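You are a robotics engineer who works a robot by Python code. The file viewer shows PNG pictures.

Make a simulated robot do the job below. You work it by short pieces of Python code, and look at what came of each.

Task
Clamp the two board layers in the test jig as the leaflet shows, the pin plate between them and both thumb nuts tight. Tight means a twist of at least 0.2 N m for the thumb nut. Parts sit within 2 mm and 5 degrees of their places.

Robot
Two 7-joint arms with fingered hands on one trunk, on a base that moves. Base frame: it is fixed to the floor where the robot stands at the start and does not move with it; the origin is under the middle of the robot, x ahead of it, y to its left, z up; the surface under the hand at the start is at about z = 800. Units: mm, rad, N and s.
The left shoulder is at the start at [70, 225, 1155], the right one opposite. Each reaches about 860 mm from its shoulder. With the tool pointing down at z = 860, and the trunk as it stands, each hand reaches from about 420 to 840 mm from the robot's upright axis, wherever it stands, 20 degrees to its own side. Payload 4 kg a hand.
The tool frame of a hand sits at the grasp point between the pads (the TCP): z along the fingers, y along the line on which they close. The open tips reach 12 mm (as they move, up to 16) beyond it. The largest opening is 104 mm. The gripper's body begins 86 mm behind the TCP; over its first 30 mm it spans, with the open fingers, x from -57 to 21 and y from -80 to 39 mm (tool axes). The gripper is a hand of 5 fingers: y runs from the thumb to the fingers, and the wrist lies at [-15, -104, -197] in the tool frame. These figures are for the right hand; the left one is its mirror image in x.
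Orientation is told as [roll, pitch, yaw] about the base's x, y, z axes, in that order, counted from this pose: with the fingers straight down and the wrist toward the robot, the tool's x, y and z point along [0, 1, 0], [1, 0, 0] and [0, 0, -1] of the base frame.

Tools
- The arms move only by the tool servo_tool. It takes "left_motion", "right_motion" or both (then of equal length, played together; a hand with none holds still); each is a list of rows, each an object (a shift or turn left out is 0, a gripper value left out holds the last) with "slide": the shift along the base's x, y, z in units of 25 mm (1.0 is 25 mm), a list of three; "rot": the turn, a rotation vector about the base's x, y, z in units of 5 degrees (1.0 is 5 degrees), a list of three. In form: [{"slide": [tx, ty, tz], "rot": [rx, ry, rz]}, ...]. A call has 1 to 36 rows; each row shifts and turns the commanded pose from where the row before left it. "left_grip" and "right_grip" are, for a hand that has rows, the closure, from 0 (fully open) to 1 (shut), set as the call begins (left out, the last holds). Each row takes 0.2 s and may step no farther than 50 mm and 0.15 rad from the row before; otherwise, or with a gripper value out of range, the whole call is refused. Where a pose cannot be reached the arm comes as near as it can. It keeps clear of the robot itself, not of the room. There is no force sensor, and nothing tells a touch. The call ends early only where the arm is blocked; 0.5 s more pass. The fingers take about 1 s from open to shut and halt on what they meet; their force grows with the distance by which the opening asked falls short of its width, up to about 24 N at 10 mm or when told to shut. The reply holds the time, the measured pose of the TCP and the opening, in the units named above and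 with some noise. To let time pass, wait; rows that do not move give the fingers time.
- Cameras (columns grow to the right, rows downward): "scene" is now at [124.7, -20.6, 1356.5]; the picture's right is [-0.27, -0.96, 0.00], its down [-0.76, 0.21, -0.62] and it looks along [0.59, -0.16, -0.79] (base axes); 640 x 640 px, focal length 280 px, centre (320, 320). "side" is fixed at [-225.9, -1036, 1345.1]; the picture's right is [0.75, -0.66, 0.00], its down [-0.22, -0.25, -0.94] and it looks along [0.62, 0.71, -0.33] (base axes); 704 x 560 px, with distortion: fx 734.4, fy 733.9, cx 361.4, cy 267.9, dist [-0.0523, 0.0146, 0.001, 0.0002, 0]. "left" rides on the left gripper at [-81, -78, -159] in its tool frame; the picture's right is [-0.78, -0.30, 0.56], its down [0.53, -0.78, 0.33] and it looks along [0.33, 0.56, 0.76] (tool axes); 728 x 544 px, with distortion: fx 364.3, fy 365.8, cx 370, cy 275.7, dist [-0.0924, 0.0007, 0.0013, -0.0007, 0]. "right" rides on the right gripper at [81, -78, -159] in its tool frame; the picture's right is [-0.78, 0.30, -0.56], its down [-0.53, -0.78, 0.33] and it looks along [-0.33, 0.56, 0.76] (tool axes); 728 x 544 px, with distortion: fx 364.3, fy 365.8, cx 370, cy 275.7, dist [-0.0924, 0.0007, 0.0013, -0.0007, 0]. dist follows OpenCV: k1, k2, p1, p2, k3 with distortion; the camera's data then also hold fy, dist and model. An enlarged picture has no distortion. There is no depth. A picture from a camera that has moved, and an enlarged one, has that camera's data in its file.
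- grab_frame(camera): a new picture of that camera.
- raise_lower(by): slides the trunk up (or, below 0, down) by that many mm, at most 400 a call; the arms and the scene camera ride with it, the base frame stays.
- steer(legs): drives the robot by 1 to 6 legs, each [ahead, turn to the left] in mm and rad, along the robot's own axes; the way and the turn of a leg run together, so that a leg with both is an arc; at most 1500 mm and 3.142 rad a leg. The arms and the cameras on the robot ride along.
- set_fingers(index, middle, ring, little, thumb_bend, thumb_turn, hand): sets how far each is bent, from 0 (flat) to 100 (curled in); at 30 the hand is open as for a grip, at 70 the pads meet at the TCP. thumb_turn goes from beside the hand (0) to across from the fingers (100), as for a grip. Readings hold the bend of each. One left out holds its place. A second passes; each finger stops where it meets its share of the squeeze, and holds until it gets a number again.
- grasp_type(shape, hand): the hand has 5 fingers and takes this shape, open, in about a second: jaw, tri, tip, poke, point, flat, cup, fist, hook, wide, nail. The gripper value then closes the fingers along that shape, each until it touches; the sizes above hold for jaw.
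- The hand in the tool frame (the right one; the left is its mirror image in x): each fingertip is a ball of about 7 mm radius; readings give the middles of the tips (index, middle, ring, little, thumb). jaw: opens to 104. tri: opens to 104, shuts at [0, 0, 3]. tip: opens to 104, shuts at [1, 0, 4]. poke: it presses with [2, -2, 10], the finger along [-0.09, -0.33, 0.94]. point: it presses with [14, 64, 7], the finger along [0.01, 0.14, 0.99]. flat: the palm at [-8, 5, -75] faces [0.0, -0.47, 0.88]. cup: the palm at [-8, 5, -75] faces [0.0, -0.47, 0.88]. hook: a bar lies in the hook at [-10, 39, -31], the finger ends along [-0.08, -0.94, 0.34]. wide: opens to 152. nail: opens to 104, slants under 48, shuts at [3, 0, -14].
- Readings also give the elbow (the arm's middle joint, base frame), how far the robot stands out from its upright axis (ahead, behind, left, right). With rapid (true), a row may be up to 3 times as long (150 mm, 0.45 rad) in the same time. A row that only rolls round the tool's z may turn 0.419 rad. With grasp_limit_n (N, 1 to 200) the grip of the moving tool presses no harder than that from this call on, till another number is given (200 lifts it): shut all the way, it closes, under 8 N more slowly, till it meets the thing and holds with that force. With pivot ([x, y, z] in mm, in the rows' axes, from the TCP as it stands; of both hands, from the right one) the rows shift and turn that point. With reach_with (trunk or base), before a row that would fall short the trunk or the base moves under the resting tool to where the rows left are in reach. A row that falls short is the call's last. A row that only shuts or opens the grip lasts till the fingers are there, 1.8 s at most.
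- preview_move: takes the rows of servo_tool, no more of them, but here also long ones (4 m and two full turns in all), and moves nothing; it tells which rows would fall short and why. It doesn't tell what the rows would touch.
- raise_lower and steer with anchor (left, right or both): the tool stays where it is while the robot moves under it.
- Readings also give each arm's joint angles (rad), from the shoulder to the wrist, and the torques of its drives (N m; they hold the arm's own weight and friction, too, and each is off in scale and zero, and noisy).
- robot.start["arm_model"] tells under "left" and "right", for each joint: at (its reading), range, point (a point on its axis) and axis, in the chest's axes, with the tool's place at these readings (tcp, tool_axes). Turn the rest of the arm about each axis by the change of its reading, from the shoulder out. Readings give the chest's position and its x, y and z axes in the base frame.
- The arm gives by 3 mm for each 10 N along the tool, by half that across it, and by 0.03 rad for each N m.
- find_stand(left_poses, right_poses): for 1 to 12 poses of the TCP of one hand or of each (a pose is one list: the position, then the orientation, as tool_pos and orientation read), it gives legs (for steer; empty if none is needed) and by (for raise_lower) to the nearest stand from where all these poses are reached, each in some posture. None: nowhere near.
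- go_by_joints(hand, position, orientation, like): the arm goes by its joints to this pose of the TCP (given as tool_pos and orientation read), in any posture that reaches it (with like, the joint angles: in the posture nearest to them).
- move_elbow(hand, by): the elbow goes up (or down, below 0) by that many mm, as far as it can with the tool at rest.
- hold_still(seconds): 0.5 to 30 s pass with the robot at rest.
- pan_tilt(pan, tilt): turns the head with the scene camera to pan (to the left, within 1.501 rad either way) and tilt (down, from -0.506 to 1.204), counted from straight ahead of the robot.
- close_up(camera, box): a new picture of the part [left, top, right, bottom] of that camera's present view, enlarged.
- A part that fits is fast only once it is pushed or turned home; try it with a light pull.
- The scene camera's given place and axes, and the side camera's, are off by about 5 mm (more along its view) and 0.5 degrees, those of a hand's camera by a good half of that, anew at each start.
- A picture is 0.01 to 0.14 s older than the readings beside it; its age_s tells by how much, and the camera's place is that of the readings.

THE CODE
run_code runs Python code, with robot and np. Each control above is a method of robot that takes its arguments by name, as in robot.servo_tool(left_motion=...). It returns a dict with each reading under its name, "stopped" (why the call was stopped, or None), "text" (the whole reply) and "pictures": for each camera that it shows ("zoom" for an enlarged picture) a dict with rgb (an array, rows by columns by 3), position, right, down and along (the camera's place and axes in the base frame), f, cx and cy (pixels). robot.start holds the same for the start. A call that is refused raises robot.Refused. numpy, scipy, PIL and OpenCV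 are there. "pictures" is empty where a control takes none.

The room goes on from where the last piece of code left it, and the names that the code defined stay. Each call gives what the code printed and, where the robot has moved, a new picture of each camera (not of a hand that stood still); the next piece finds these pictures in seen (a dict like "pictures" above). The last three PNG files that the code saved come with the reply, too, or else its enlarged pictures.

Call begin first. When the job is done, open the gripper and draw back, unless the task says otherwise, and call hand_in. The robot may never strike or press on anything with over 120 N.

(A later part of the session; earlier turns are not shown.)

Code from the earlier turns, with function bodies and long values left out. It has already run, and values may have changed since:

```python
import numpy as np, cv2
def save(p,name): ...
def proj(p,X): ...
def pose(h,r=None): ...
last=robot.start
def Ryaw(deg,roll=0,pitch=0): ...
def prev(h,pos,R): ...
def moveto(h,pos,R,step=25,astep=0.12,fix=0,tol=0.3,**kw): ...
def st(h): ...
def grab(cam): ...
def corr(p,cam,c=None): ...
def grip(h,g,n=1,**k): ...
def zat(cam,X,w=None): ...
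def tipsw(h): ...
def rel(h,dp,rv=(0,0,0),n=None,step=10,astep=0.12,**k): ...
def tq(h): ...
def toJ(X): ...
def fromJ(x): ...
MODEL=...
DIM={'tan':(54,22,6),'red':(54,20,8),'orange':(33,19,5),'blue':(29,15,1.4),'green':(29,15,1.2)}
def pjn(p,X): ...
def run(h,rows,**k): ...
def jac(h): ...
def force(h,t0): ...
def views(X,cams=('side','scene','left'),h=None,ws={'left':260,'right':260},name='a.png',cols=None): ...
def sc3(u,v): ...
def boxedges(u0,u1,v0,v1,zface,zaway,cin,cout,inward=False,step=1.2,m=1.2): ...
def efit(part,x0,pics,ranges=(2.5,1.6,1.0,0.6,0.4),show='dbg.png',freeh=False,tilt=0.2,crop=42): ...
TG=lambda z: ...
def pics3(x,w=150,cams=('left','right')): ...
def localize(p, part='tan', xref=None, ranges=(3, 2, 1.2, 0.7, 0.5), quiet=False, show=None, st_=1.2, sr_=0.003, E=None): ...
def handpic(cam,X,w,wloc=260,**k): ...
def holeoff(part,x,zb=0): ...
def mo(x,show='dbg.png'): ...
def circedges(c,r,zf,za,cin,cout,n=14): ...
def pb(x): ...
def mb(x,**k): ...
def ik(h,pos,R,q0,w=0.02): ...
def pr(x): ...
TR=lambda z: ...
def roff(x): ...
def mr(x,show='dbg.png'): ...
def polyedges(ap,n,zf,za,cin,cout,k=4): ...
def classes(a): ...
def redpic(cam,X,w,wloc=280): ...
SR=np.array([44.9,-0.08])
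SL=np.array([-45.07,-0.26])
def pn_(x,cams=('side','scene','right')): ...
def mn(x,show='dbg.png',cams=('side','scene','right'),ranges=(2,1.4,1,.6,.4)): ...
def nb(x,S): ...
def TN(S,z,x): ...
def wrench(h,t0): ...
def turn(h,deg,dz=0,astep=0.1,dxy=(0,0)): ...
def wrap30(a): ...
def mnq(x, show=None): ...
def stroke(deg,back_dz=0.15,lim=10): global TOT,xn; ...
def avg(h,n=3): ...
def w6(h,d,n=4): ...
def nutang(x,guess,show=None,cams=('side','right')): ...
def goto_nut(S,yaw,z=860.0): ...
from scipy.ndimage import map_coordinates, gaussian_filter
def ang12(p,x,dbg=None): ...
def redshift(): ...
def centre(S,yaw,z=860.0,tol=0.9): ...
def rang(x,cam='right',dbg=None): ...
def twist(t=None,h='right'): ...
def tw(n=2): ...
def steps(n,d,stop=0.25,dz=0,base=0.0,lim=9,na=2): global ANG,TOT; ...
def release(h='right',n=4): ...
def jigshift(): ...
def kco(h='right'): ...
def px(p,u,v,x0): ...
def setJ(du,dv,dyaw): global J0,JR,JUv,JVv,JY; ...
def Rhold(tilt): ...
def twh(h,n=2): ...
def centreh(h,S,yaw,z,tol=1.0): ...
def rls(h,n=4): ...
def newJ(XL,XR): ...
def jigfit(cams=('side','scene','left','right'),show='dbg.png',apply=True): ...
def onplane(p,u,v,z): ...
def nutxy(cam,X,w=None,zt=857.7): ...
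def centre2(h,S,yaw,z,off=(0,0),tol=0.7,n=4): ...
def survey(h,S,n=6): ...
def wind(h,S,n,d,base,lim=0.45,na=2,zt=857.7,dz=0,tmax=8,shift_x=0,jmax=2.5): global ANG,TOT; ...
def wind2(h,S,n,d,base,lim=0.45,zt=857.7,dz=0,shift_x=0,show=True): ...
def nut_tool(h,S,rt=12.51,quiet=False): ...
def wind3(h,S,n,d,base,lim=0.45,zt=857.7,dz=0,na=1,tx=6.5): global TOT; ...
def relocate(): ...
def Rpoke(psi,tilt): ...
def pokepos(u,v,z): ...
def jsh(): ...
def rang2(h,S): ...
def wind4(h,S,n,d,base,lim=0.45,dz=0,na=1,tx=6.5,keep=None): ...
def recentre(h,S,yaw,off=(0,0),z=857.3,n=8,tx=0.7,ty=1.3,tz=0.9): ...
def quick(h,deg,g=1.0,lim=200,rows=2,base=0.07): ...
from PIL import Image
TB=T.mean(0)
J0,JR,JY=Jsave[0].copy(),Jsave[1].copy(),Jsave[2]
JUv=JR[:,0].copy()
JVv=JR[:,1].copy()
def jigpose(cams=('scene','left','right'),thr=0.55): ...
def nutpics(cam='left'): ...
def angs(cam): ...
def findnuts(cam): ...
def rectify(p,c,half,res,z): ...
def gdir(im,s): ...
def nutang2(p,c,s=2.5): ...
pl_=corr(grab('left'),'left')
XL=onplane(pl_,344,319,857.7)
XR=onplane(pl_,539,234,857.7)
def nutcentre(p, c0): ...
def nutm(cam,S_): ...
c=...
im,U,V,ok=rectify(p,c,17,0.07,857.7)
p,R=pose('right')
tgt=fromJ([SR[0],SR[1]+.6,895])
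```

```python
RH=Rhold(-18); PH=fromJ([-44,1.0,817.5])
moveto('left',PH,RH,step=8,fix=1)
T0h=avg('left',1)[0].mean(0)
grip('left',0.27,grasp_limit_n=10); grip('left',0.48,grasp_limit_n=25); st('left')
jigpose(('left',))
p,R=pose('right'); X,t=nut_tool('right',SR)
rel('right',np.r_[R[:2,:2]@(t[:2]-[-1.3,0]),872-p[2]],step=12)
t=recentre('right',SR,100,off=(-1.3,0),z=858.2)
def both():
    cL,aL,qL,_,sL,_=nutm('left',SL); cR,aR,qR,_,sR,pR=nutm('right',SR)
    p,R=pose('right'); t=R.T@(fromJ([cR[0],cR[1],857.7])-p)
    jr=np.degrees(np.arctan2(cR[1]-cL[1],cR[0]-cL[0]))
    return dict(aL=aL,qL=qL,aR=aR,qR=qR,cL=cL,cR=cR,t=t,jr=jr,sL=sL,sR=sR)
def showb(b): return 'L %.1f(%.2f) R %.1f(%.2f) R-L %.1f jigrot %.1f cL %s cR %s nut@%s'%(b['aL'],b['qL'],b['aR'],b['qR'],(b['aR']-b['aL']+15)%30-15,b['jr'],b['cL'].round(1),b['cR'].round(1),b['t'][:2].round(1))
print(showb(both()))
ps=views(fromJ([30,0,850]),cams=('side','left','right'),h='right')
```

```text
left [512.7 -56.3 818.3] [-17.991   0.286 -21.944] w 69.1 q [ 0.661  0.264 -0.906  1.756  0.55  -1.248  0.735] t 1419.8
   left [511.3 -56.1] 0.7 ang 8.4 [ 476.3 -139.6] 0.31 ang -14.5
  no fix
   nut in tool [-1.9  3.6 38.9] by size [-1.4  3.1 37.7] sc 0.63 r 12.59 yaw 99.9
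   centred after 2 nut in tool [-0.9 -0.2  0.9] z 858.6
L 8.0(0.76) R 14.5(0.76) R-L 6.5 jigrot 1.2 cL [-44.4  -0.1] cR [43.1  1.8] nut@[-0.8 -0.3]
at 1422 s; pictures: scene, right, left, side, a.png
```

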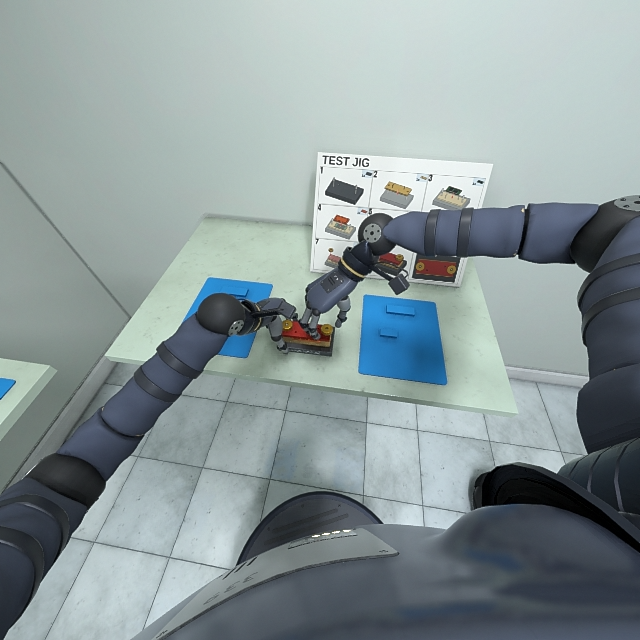

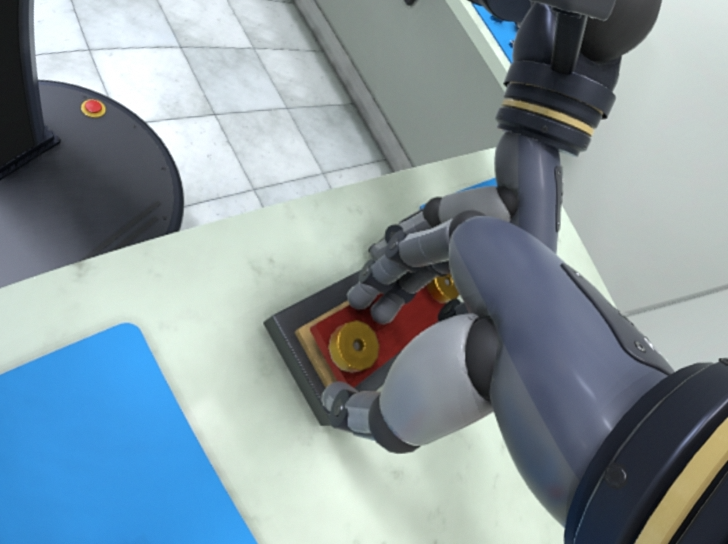

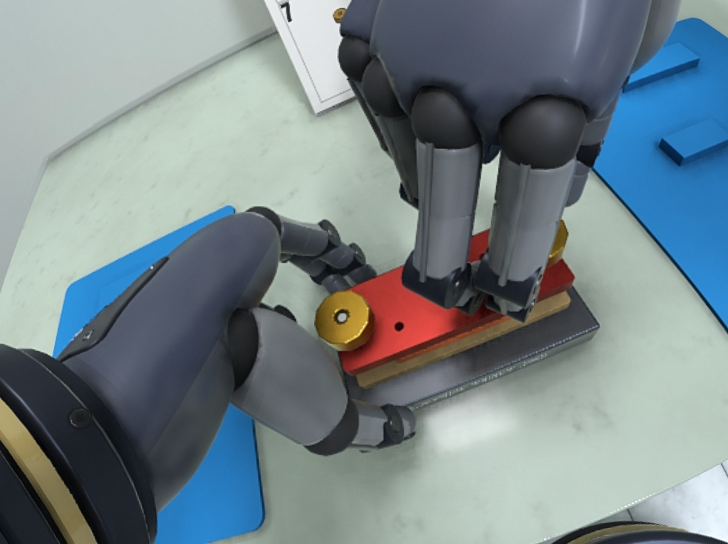

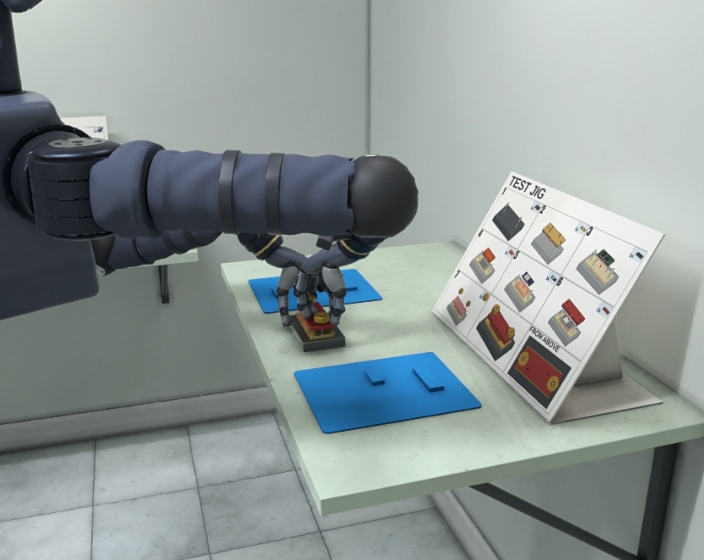

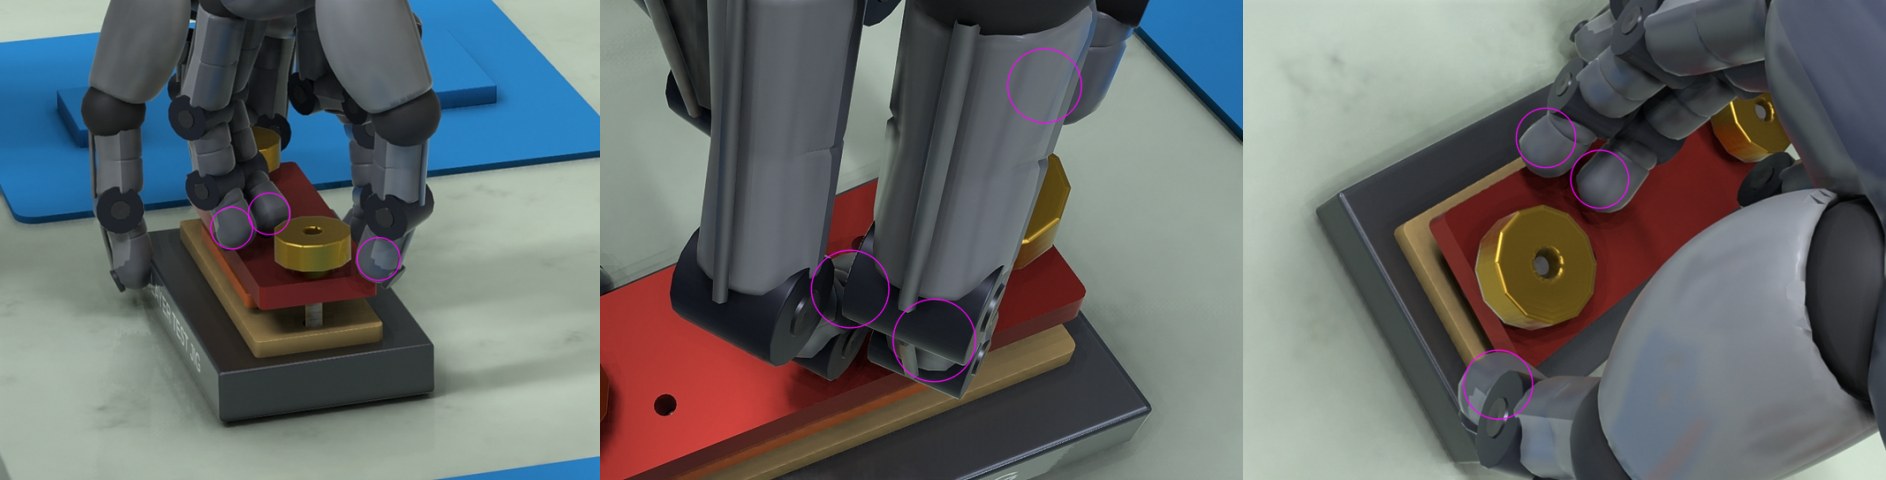

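```python
def wind5(h,n,d,base,lim=0.45,dz=0,na=1,tx=6.5,keep=None,meas=None):
    meas=meas or both
    b=meas(); out=[]; sx=0
    print('  start',showb(b),'twist %.3f'%(twist(tq(h),h)-base),'w',last[h+'_width'],np.array(last[h+'_fingertips'])[[0,1,4]].round(1).tolist())
    if last[h+'_width']<11: return out
    for i in range(n):
        p,R=pose(h)
        if keep is not None: sx=np.clip(0.6*(b['t'][0]-keep),-1.5,1.5)
        r=turn(h,-d,dz,astep=0.145,dxy=R[:2,0]*sx); Ts=[tq(h)]+list(avg(h,na)[0]) if na else [tq(h)]
        ts=[twist(T,h)-base for T in Ts]; t=np.mean(ts); T=np.mean(Ts,0); p,R=pose(h)
        F=np.linalg.lstsq(jac(h)[:3].T[4:6]@R[:,:2],T[4:6]-TB[4:6],rcond=None)[0]
        b=meas(); tp=np.array(last[h+'_fingertips'])[[0,1,4]]; out.append(t)
        print(f'  yaw {np.degrees(last[h+"_orientation"][2]):6.1f} z {last[h+"_tool_pos"][2]} tw {np.round(ts,2)} F {F.round(1)} w {last[h+"_width"]} tips {tp.round(1).tolist()}\n       {showb(b)}')
        if r['stopped'] or t>lim or last[h+'_width']<11 or abs(tp[2][0])>tx or tp[:2,1].min()<9 or tp[2][1]>-12.5 or last[h+'_tool_pos'][2]>861: break
    return out
grip('right',0.68)
T,O,P=avg('right',3); TB=T.mean(0); base=twist(TB,'right'); print('base',base,P.mean(0))
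grip('right',1.0,grasp_limit_n=20)
out=wind5('right',6,7,base,lim=0.42)
rls('right',1)
print(showb(both()))
```

```text
base 0.10300499894826765 [ 478.6 -137.3  858.5]
  start L 8.0(0.76) R 13.8(0.74) R-L 5.8 jigrot 1.4 cL [-44.3  -0. ] cR [42.8  2.1] nut@[-1.   0.2] twist 0.056 w 17.0 [[7.9, 16.0, 3.3], [-9.1, 13.2, 2.6], [-1.5, -16.8, 3.3]]
  yaw   93.0 z 858.4 tw [0.12 0.  ] F [1.2 3.3] w 16.7 tips [[8.7, 15.6, 4.3], [-9.1, 13.2, 2.6], [-1.0, -16.2, 2.9]]
       L 8.0(0.76) R 6.6(0.72) R-L -1.4 jigrot 1.7 cL [-44.4  -0.1] cR [41.3  2.4] nut@[-2.1  1.9]
  yaw   86.5 z 858.4 tw [-0.02 -0.01] F [1.  2.4] w 16.7 tips [[8.7, 15.6, 4.3], [-9.1, 13.2, 2.6], [0.4, -16.4, 3.2]]
       L 8.0(0.76) R -1.2(0.73) R-L -9.2 jigrot 1.1 cL [-44.4  -0.1] cR [43.3  1.6] nut@[-0.3  0.7]
  yaw   79.2 z 858.4 tw [0.13 0.13] F [0.3 3.8] w 16.3 tips [[9.3, 14.8, 3.6], [-9.0, 14.2, 2.3], [0.2, -17.1, 3.2]]
       L 8.0(0.76) R -7.6(0.67) R-L 14.5 jigrot 0.6 cL [-44.3  -0.1] cR [43.5  0.9] nut@[0.8 0.3]
  yaw   72.5 z 858.3 tw [0.08 0.08] F [0.2 3.8] w 16.3 tips [[9.3, 14.8, 3.6], [-8.4, 14.0, 3.3], [-1.6, -17.4, 3.2]]
       L 8.0(0.76) R -13.0(0.74) R-L 9.0 jigrot 1.2 cL [-44.4  -0.1] cR [43.8  1.7] nut@[-0.3  0.1]
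  yaw   65.1 z 858.4 tw [0.1  0.05] F [-0.6  4.4] w 16.3 tips [[9.3, 14.8, 3.6], [-8.4, 14.0, 3.3], [-0.2, -16.7, 3.0]]
       L 8.0(0.76) R 7.9(0.70) R-L -0.1 jigrot 0.5 cL [-44.3  -0.1] cR [43.9  0.6] nut@[1.1 0.3]
  yaw   58.4 z 859.3 tw [0.08 0.04] F [0.2 6. ] w 16.5 tips [[9.3, 14.8, 3.6], [-9.5, 13.0, 2.9], [1.6, -16.5, 3.1]]
       L 8.0(0.76) R -0.0(0.70) R-L -8.0 jigrot 0.9 cL [-44.4   0.1] cR [44.7  1.4] nut@[ 0.2 -0.4]
  twist held 0.126 open 0.138 diff -0.012
L 8.0(0.77) R 0.5(0.76) R-L -7.6 jigrot 0.7 cL [-44.4  -0.1] cR [43.9  1.1] nut@[ 1.1 -0.2]
at 1435 s; pictures: scene, right, side, 4335_zoom.png, 4340_zoom.png, 4342_zoom.png
```

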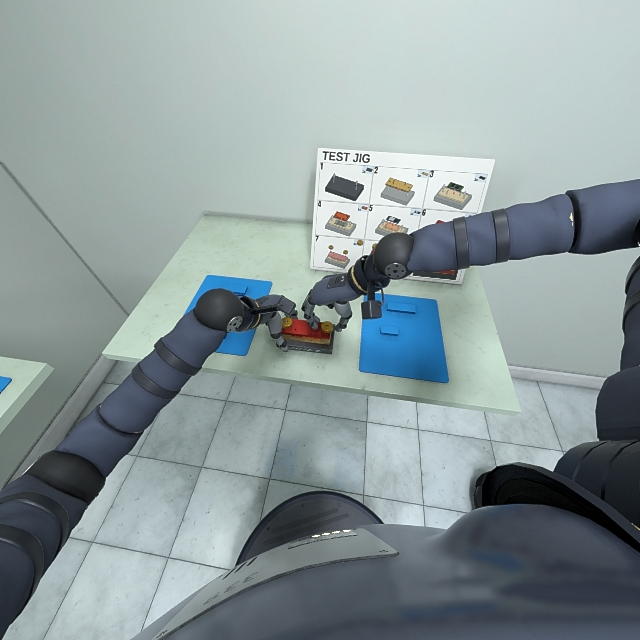

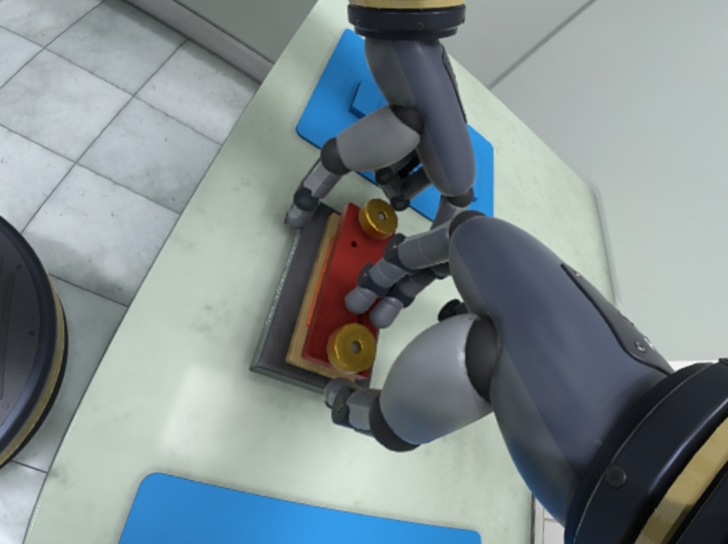

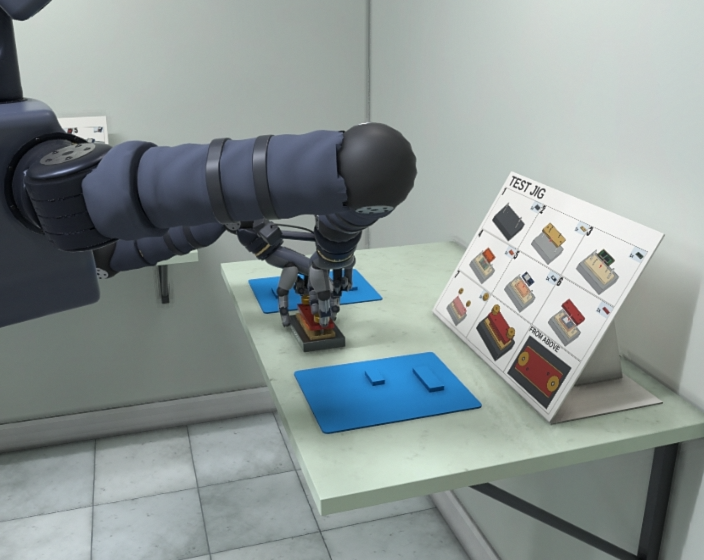

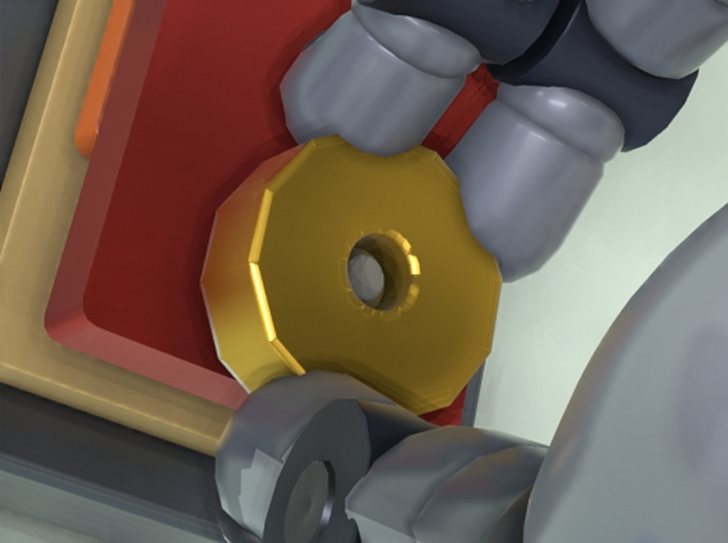

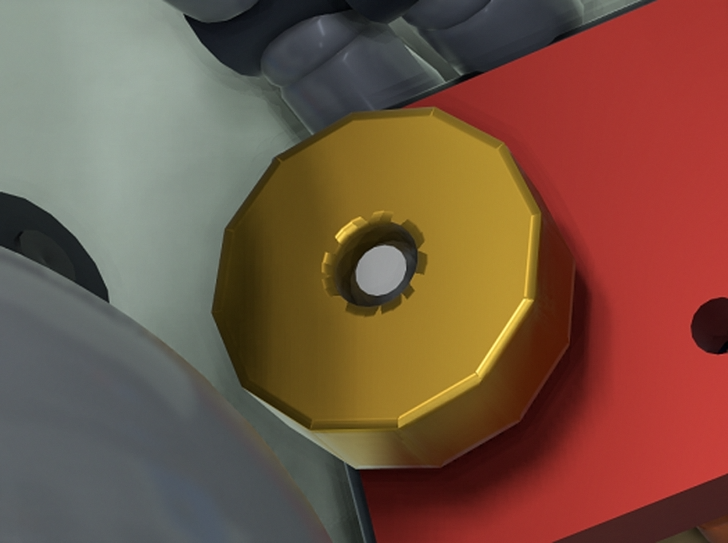

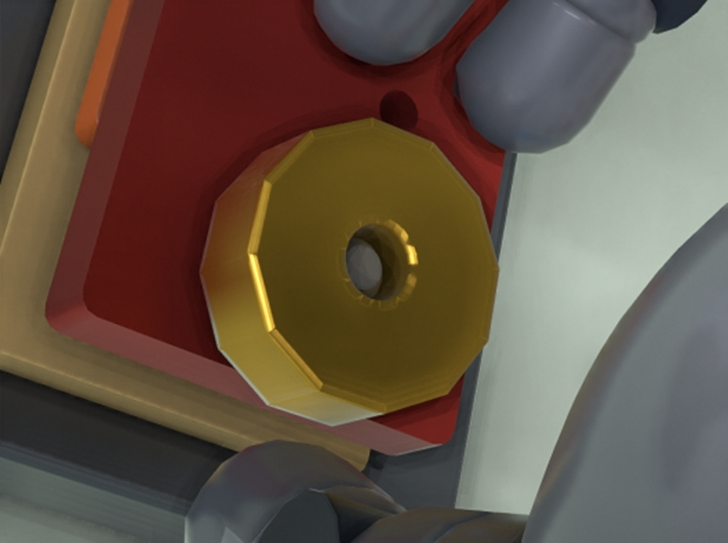

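```python
TOTR3=44
def stroke5(n=4,d=14,lim=0.2,gl=20,y0=100,off=(-1.3,0),z=858.2,na=1,keep=None):
    global TB,base
    grip('right',0.62,grasp_limit_n=200)
    recentre('right',SR,y0,off=off,z=z)
    grip('right',0.68)
    T,O,P=avg('right',2); TB=T.mean(0); base=twist(TB,'right'); print('  base %.3f'%base)
    grip('right',1.0,grasp_limit_n=gl)
    out=wind5('right',n,d,base,lim=lim,na=na,keep=keep)
    rls('right',1)
    return out
for k in range(2):
    out=stroke5(); TOTR3+=14*len(out); print('total',TOTR3)
    if len(out)<4 or max(out)>0.15: break
```

```text
centred after 5 nut in tool [-1.4 -1.3  0.5] z 858.2
  base 0.114
  start L 8.0(0.77) R 0.9(0.65) R-L -7.1 jigrot 1.4 cL [-44.4  -0. ] cR [43.9  2.2] nut@[-1.4 -1.1] twist -0.047 w 17.2 [[9.2, 14.8, 3.6], [-9.1, 13.9, 4.0], [-1.2, -17.0, 2.7]]
  yaw   86.0 z 857.5 tw [ 0.09 -0.11] F [-1.2  3.2] w 15.7 tips [[8.1, 13.0, 4.2], [-8.9, 15.6, 3.0], [1.6, -17.4, 3.2]]
       L 8.0(0.77) R -7.4(0.66) R-L 14.7 jigrot 0.9 cL [-44.3  -0. ] cR [43.2  1.3] nut@[-1.9 -1. ]
  yaw   72.0 z 857.6 tw [0.19 0.07] F [-5.7  2.8] w 15.4 tips [[9.3, 12.7, 3.5], [-9.0, 14.6, 3.8], [0.5, -16.7, 2.8]]
       L 8.0(0.76) R 12.3(0.66) R-L 4.3 jigrot 1.2 cL [-44.8   1. ] cR [43.6  2.8] nut@[-3.7 -1. ]
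  yaw   57.9 z 857.6 tw [-0.    0.04] F [-5.3  4.4] w 15.6 tips [[9.5, 12.0, 3.3], [-7.9, 14.5, 4.7], [0.0, -16.8, 3.2]]
       L 8.6(0.76) R 0.7(0.64) R-L -7.9 jigrot 0.5 cL [-44.6   1.2] cR [44.8  1.9] nut@[-3.  -0.9]
  yaw   44.0 z 857.8 tw [-0.08  0.02] F [-3.6  5.4] w 15.5 tips [[7.7, 12.9, 4.0], [-6.4, 16.1, 3.7], [-0.5, -16.6, 3.2]]
       L 8.5(0.76) R -10.0(0.61) R-L 11.5 jigrot 1.4 cL [-44.6   1.2] cR [45.3  3.4] nut@[-5.  -0.2]
  twist held 0.122 open 0.067 diff 0.056
total 100
   centred after 4 nut in tool [-1.3 -0.2  1.3] z 859.0
  base 0.137
  start L 8.6(0.76) R -11.7(0.70) R-L 9.7 jigrot 0.4 cL [-45.3   1.7] cR [43.4  2.2] nut@[-1.8  0.1] twist -0.008 w 16.2 [[8.8, 12.4, 3.5], [-8.8, 13.2, 2.5], [0.3, -19.2, 3.3]]
  yaw   86.2 z 857.5 tw [0.03 0.02] F [-4.4  1.1] w 15.6 tips [[8.8, 11.8, 2.6], [-9.1, 12.7, 4.2], [-0.4, -19.1, 3.0]]
       L 8.6(0.76) R 12.4(0.55) R-L 3.8 jigrot 1.2 cL [-45.4   1.7] cR [45.   3.6] nut@[-1.9 -2.5]
  yaw   71.9 z 857.5 tw [ 0.02 -0.01] F [-5.5  1.4] w 15.6 tips [[8.4, 11.5, 3.1], [-9.7, 13.7, 3.6], [-0.4, -19.1, 3.0]]
       L 8.6(0.76) R -0.0(0.59) R-L -8.6 jigrot 0.3 cL [-45.4   1.6] cR [44.8  2.1] nut@[-0.9 -1.9]
  yaw   58.3 z 858.9 tw [-0.01 -0.03] F [-5.6  4.3] w 15.7 tips [[7.6, 12.1, 4.2], [-10.1, 14.1, 3.4], [-0.4, -18.2, 2.2]]
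       L 8.6(0.76) R 13.0(0.64) R-L 4.4 jigrot 1.0 cL [-45.5   1.7] cR [44.5  3.3] nut@[-3.3 -1.5]
  yaw   43.8 z 858.7 tw [0.08 0.08] F [-7.   6.4] w 14.4 tips [[9.0, 12.2, 4.1], [-9.2, 14.3, 4.1], [-0.4, -18.2, 2.2]]
       L 8.6(0.76) R 0.5(0.60) R-L -8.1 jigrot 0.6 cL [-45.4   1.7] cR [44.2  2.7] nut@[-2.4 -0.9]
  twist held 0.149 open 0.056 diff 0.093
total 156
at 1468 s; pictures: scene, right, side, 4439_zoom.png, 4443_zoom.png, 4445_zoom.png
```

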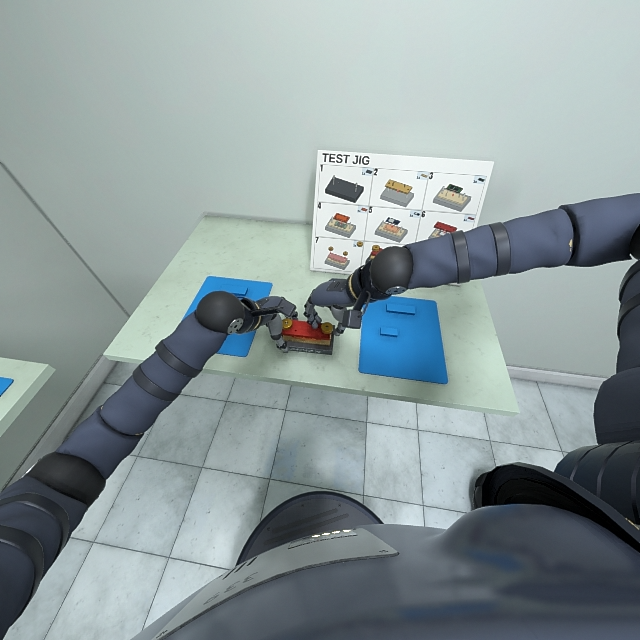

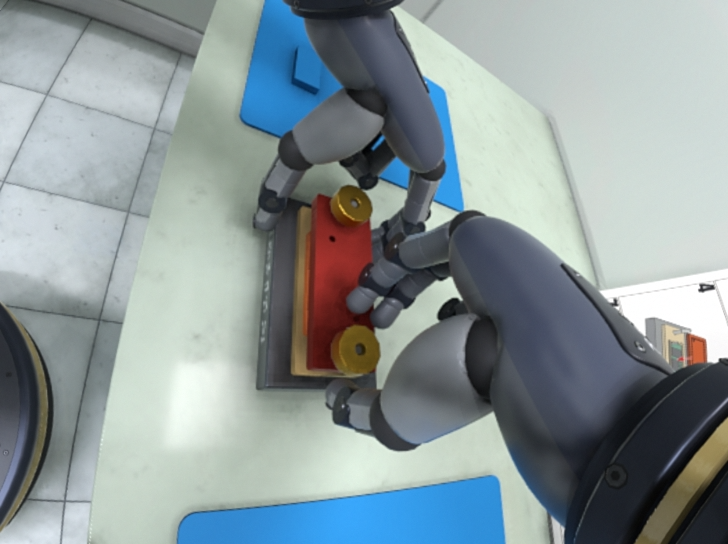

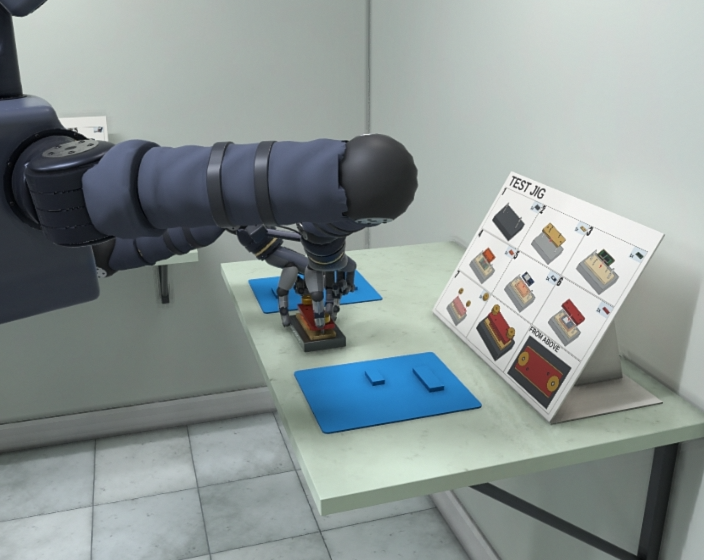

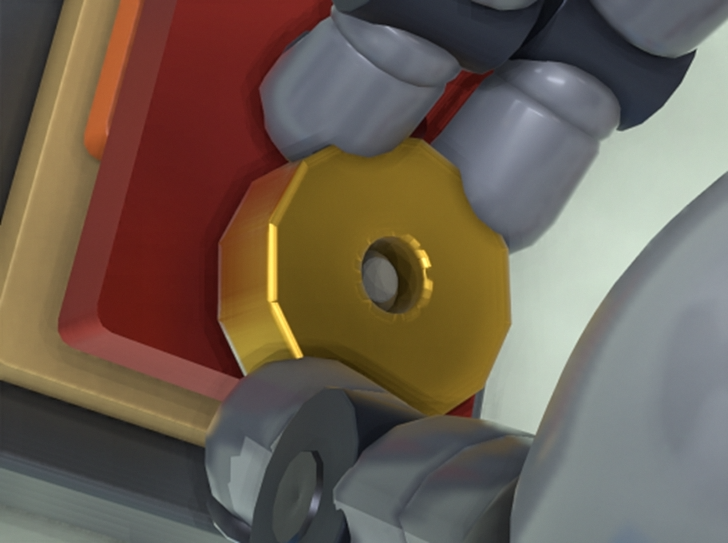

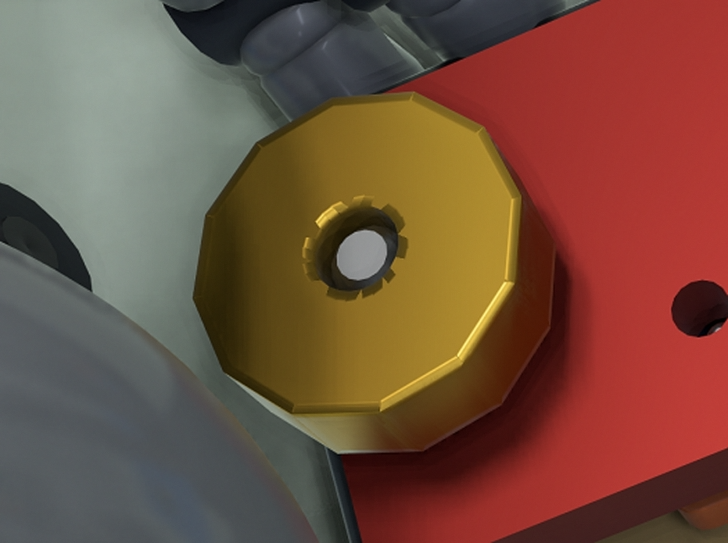

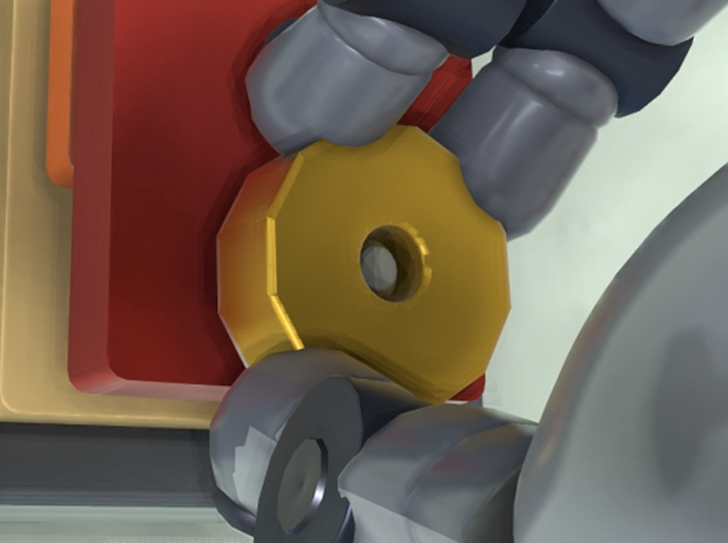

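```python
TOTR3=133
for k in range(3):
    out=stroke5(keep=-1.3); TOTR3+=12*len(out); print('total',TOTR3)
    if len(out)<4 or np.mean(out[-2:])>0.13: break
ps=views(fromJ([30,0,850]),cams=('side','left','right'),ws={'side':118,'left':260,'right':260})
```

```text
centred after 7 nut in tool [-2.1  1.1  0.2] z 857.9
  base 0.056
  start L 8.6(0.76) R 1.4(0.65) R-L -7.2 jigrot 0.3 cL [-45.4   1.7] cR [43.7  2.2] nut@[1.  0.9] twist 0.093 w 15.3 [[9.7, 15.0, 4.3], [-9.4, 14.1, 2.4], [-0.7, -17.5, 2.6]]
  yaw   86.4 z 859.2 tw [0.05 0.04] F [0.7 2.9] w 15.0 tips [[8.9, 14.0, 4.2], [-9.7, 13.7, 2.8], [-0.7, -17.5, 2.6]]
       L 8.6(0.76) R -10.3(0.64) R-L 11.2 jigrot 0.8 cL [-45.4   1.7] cR [45.   2.9] nut@[-1.2 -1.1]
  yaw   72.0 z 859.0 tw [0.22 0.19] F [-0.   3.9] w 15.0 tips [[9.3, 14.4, 4.0], [-9.7, 13.7, 2.8], [0.4, -17.2, 2.8]]
       L 8.3(0.76) R 2.7(0.65) R-L -5.7 jigrot 0.3 cL [-45.1   1.6] cR [44.7  2. ] nut@[-0.4 -0.3]
  twist held 0.242 open 0.077 diff 0.166
total 157
at 1482 s; pictures: scene, right, side, a.png
```

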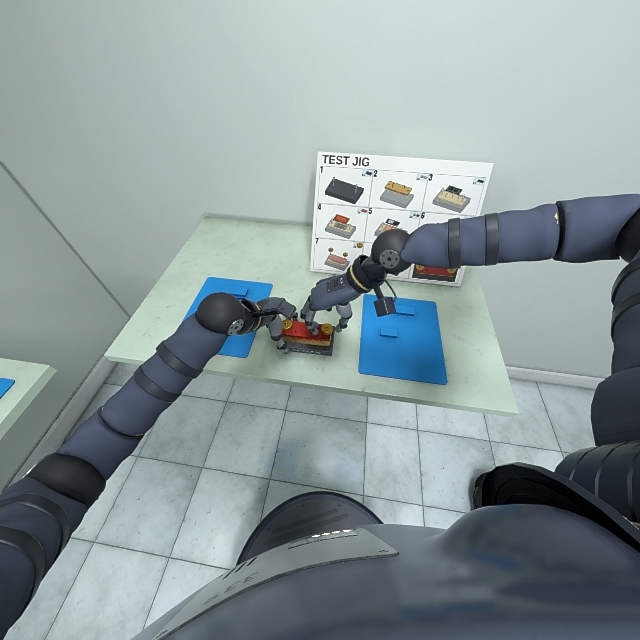

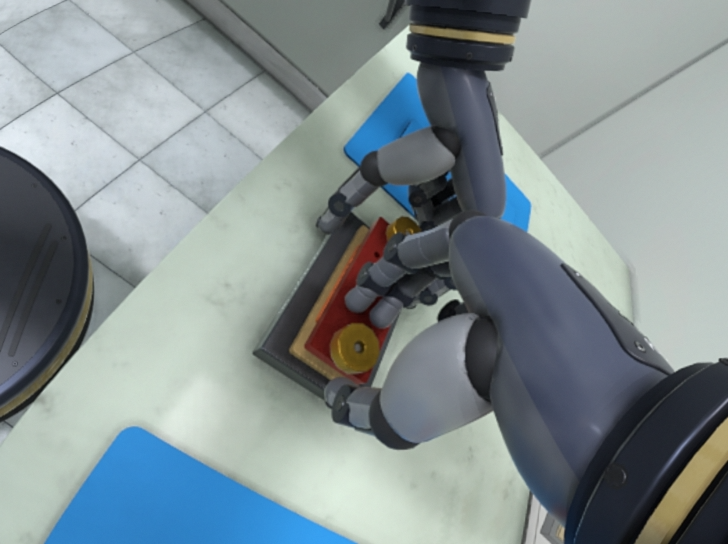

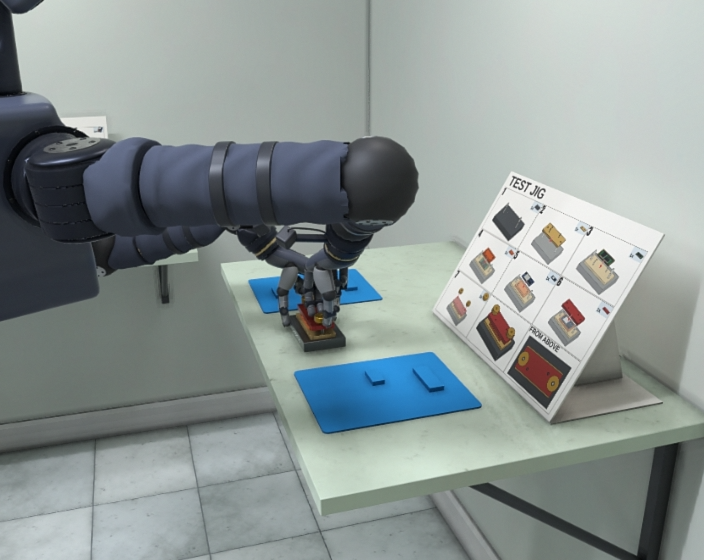

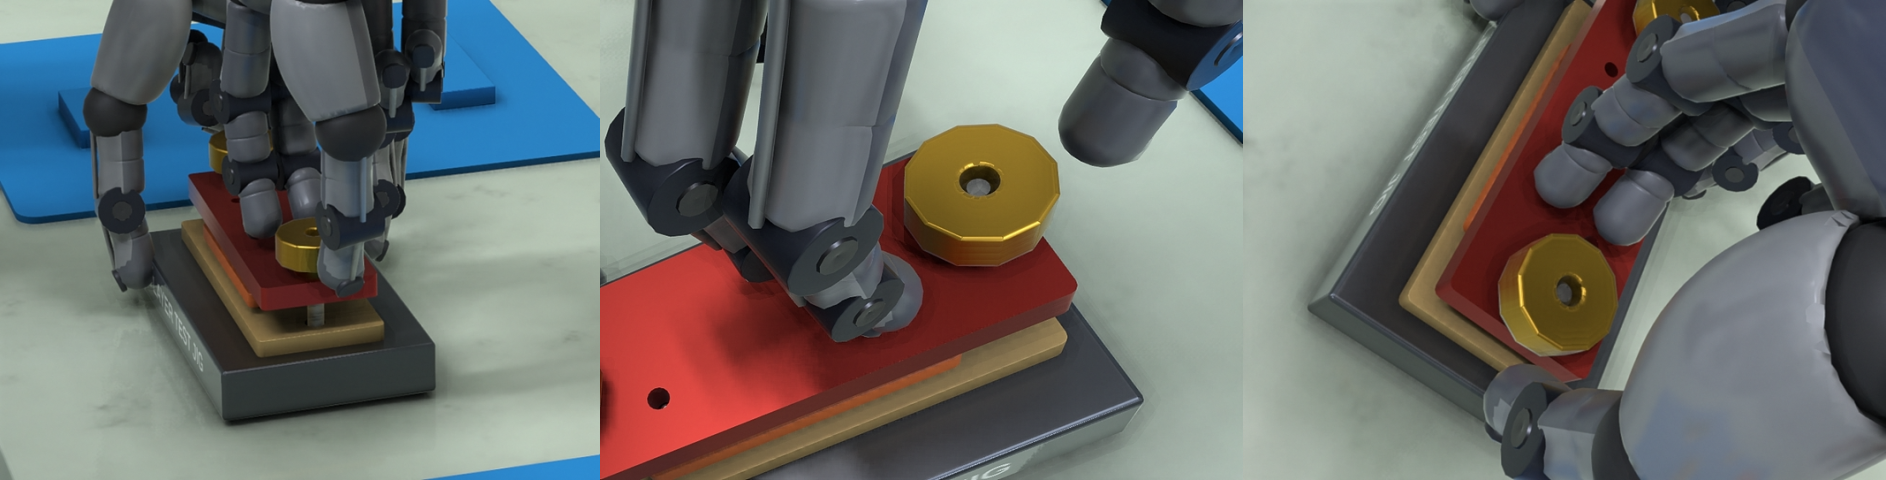

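```python
TOTR3=162
for k in range(2):
    out=stroke5(n=5,d=11,lim=0.34,keep=-1.3,na=2); TOTR3+=11*len(out); print('total',TOTR3)
    if len(out)<5 or np.mean(out[-2:])>0.17: break
```

```text
centred after 3 nut in tool [-1.7 -0.7  0.6] z 858.3
  base 0.153
  start L 8.3(0.75) R 2.9(0.63) R-L -5.4 jigrot 0.4 cL [-45.1   1.6] cR [42.6  2.2] nut@[-1.9 -0.6] twist -0.037 w 17.8 [[9.1, 14.0, 4.2], [-9.1, 13.9, 4.8], [0.4, -18.6, 2.9]]
  yaw   89.2 z 858.1 tw [-0.07 -0.02 -0.03] F [-3.4  2.2] w 16.4 tips [[9.4, 13.2, 3.6], [-10.9, 12.6, 2.7], [-0.8, -18.2, 1.6]]
       L 8.3(0.76) R -0.9(0.72) R-L -9.2 jigrot 0.8 cL [-45.    1.6] cR [43.6  2.8] nut@[-2.3 -1.5]
  yaw   78.0 z 858.4 tw [0.08 0.04 0.12] F [-4.6  3.2] w 15.7 tips [[9.4, 13.2, 3.6], [-9.6, 11.8, 3.0], [0.6, -18.4, 2.6]]
       L 8.3(0.76) R -13.9(0.64) R-L 7.8 jigrot -0.0 cL [-45.1   1.6] cR [43.8  1.5] nut@[-0.7 -1.1]
  yaw   67.2 z 858.5 tw [-0.02  0.08 -0.02] F [-3.   4.6] w 15.6 tips [[9.4, 13.2, 3.6], [-8.4, 13.9, 3.2], [-0.4, -18.0, 2.9]]
       L 8.3(0.76) R 7.2(0.69) R-L -1.1 jigrot 1.3 cL [-45.1   1.6] cR [43.   3.6] nut@[-2.9 -0.3]
  yaw   56.0 z 858.0 tw [-0.01 -0.04 -0.02] F [-4.8  7.6] w 15.4 tips [[9.1, 14.8, 3.6], [-9.3, 13.8, 4.5], [0.3, -18.1, 1.4]]
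       L 8.3(0.76) R -7.6(0.62) R-L 14.2 jigrot 0.3 cL [-45.1   1.6] cR [46.2  2.1] nut@[-1.1 -2.7]
  yaw   44.8 z 858.0 tw [ 0.08 -0.   -0.05] F [-3.9  9.3] w 15.3 tips [[9.5, 13.1, 3.4], [-9.3, 13.8, 4.5], [-0.4, -18.9, 1.1]]
       L 8.3(0.76) R 12.6(0.60) R-L 4.3 jigrot -0.0 cL [-45.1   1.6] cR [45.9  1.6] nut@[-1.1 -2.2]
  twist held 0.191 open 0.148 diff 0.042
total 217
   centred after 3 nut in tool [-1.7 -0.6  0.4] z 858.1
  base 0.093
  start L 8.3(0.76) R 12.6(0.70) R-L 4.4 jigrot 0.4 cL [-45.1   1.7] cR [43.7  2.2] nut@[-1.8  0.5] twist 0.002 w 18.7 [[9.6, 13.9, 4.3], [-9.1, 16.3, 2.9], [1.5, -16.4, 2.2]]
  yaw   89.5 z 856.7 tw [0.11 0.11 0.04] F [-4.8  0.9] w 17.2 tips [[9.6, 13.9, 4.3], [-8.0, 15.7, 4.2], [-0.2, -16.4, 1.9]]
       L 8.3(0.76) R 5.5(0.67) R-L -2.8 jigrot 0.8 cL [-45.1   1.5] cR [44.3  2.9] nut@[-2.6  0.1]
  yaw   78.5 z 857.9 tw [0.07 0.17 0.08] F [-6.5  2.4] w 17.1 tips [[9.6, 13.9, 4.3], [-8.6, 15.9, 2.7], [1.3, -16.8, 2.5]]
       L 8.3(0.75) R -6.8(0.68) R-L 14.9 jigrot 0.5 cL [-45.2   1.6] cR [43.9  2.5] nut@[-1.5  0.5]
  yaw   67.2 z 859.6 tw [0.14 0.21 0.11] F [-6.1  2.6] w 16.7 tips [[8.7, 13.4, 4.8], [-8.6, 14.4, 3.0], [1.3, -16.8, 2.5]]
       L 9.2(0.76) R 11.4(0.70) R-L 2.2 jigrot 1.3 cL [-44.9   1.7] cR [44.2  3.8] nut@[-2.4 -1.2]
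  yaw   56.3 z 859.7 tw [0.09 0.13 0.16] F [-7.8  5.9] w 16.6 tips [[9.4, 14.2, 3.7], [-9.9, 16.4, 3.1], [1.3, -16.8, 2.5]]
       L 9.1(0.76) R 2.6(0.66) R-L -6.5 jigrot 1.4 cL [-44.9   1.7] cR [45.2  4. ] nut@[-2.9 -1.8]
  yaw   45.5 z 859.5 tw [0.14 0.06 0.02] F [-6.9  6.6] w 16.6 tips [[8.7, 12.5, 3.6], [-9.9, 16.4, 3.1], [-0.2, -16.6, 3.2]]
       L 9.1(0.76) R -7.5(0.61) R-L 13.4 jigrot 2.0 cL [-45.9   0.2] cR [44.7  3.4] nut@[-2.5 -1. ]
  twist held 0.175 open 0.102 diff 0.073
total 272
at 1520 s; pictures: scene, right, side, 4615_zoom.png, 4620_zoom.png, 4622_zoom.png
```

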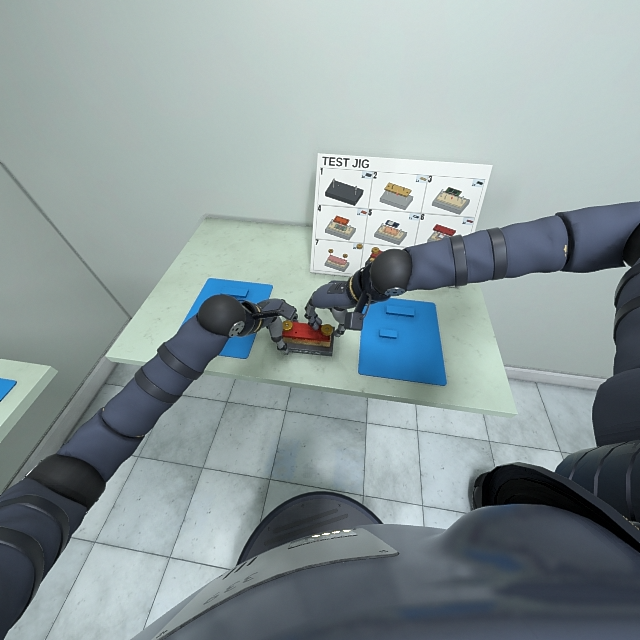

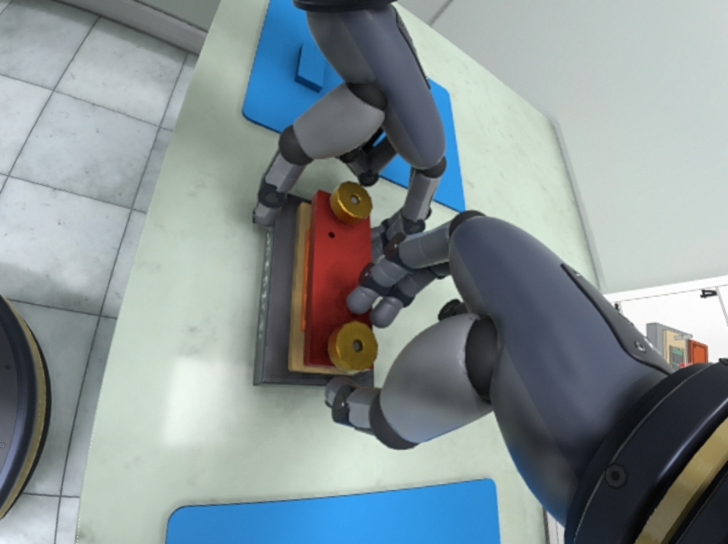

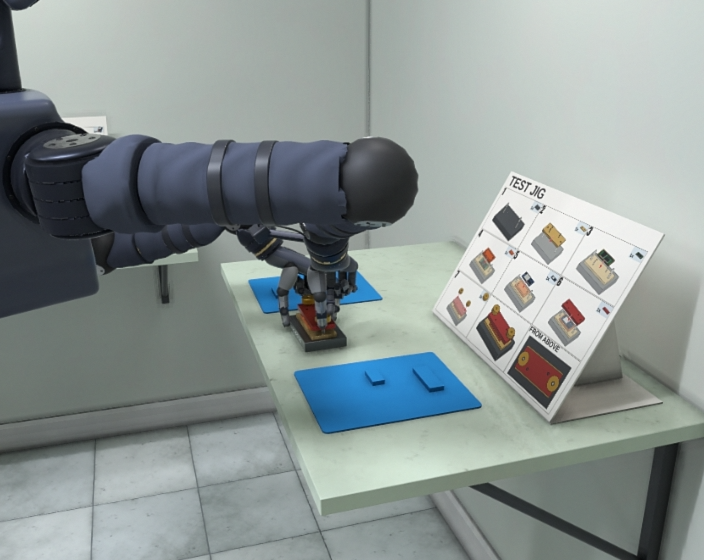

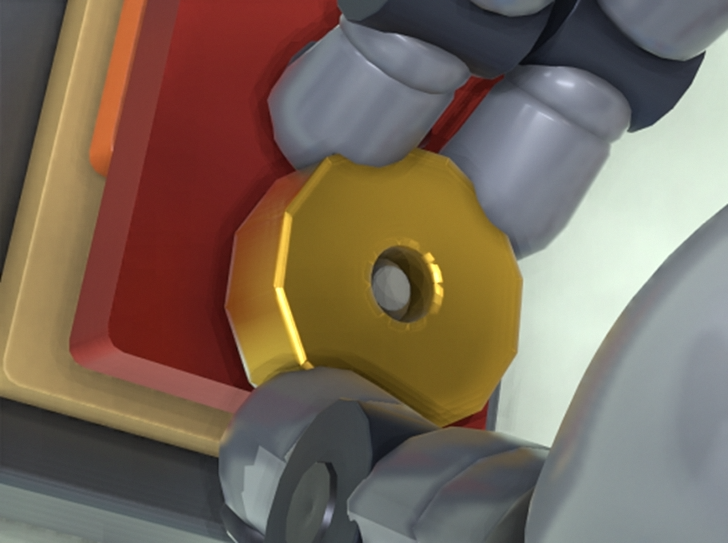

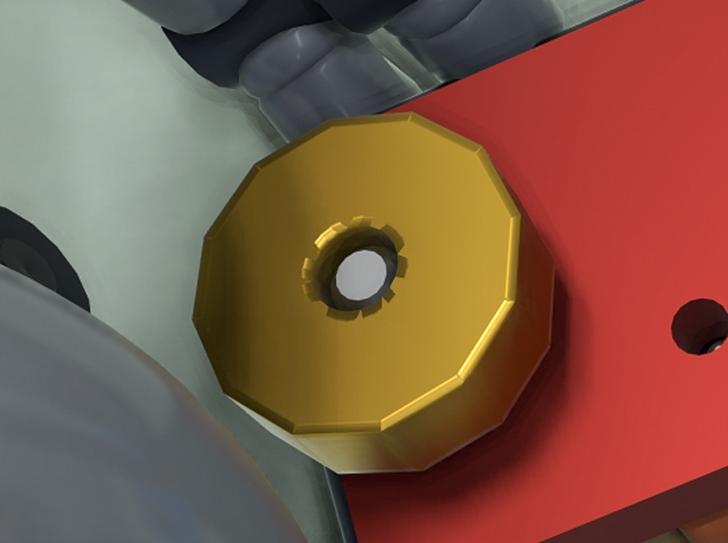

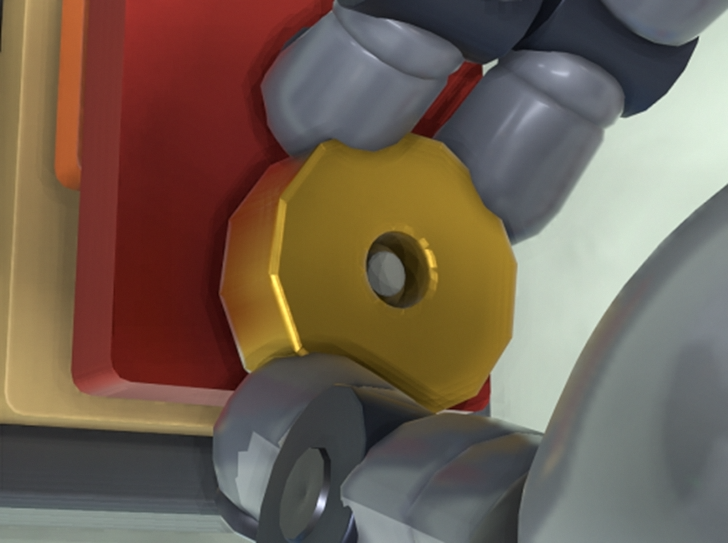

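```python
TOTR3=262
grip('right',0.6,grasp_limit_n=200)
rel('right',[0,0,40],step=10)
turn('right',25,astep=0.14)
moveto('right',fromJ([110,0,915]),Ryaw(70),step=20)
jigpose(('scene','left','right'))
x=jigfit(cams=('side','scene','left','right'),apply=False)
im=np.array(Image.open('dbg.png')); save(cv2.resize(im,(1900,int(im.shape[0]*1900/im.shape[1]))),'b.png')
print(DIM, MODEL.keys() if hasattr(MODEL,'keys') else MODEL)
ps=views(fromJ([10,0,835]),cams=('side','right'),ws={'left':240,'right':260,'side':118})
```

```text
scene [513.1 -56. ] 0.62 ang 11.2 [ 479.7 -139.7] 0.71 ang -12.9
   left [512.3 -55.7] 0.82 ang 9.1 [ 479.  -139.7] 0.61 ang -1.5
   right [512.6 -56.9] 0.73 ang 8.5 [ 479.5 -139.5] 0.51 ang -6.7
J [495.408 -97.609   0.   ] -21.78551292849848 moved 1.8183217796028883 2.0444870715015178
red [  0.339   0.729 844.079] [-0.105 -0.467 -0.915]
{'tan': (54, 22, 6), 'red': (54, 20, 8), 'orange': (33, 19, 5), 'blue': (29, 15, 1.4), 'green': (29, 15, 1.2)} dict_keys(['tan', 'red', 'orange', 'blue', 'green'])
at 1524 s; pictures: scene, right, side, b.png, a.png
```

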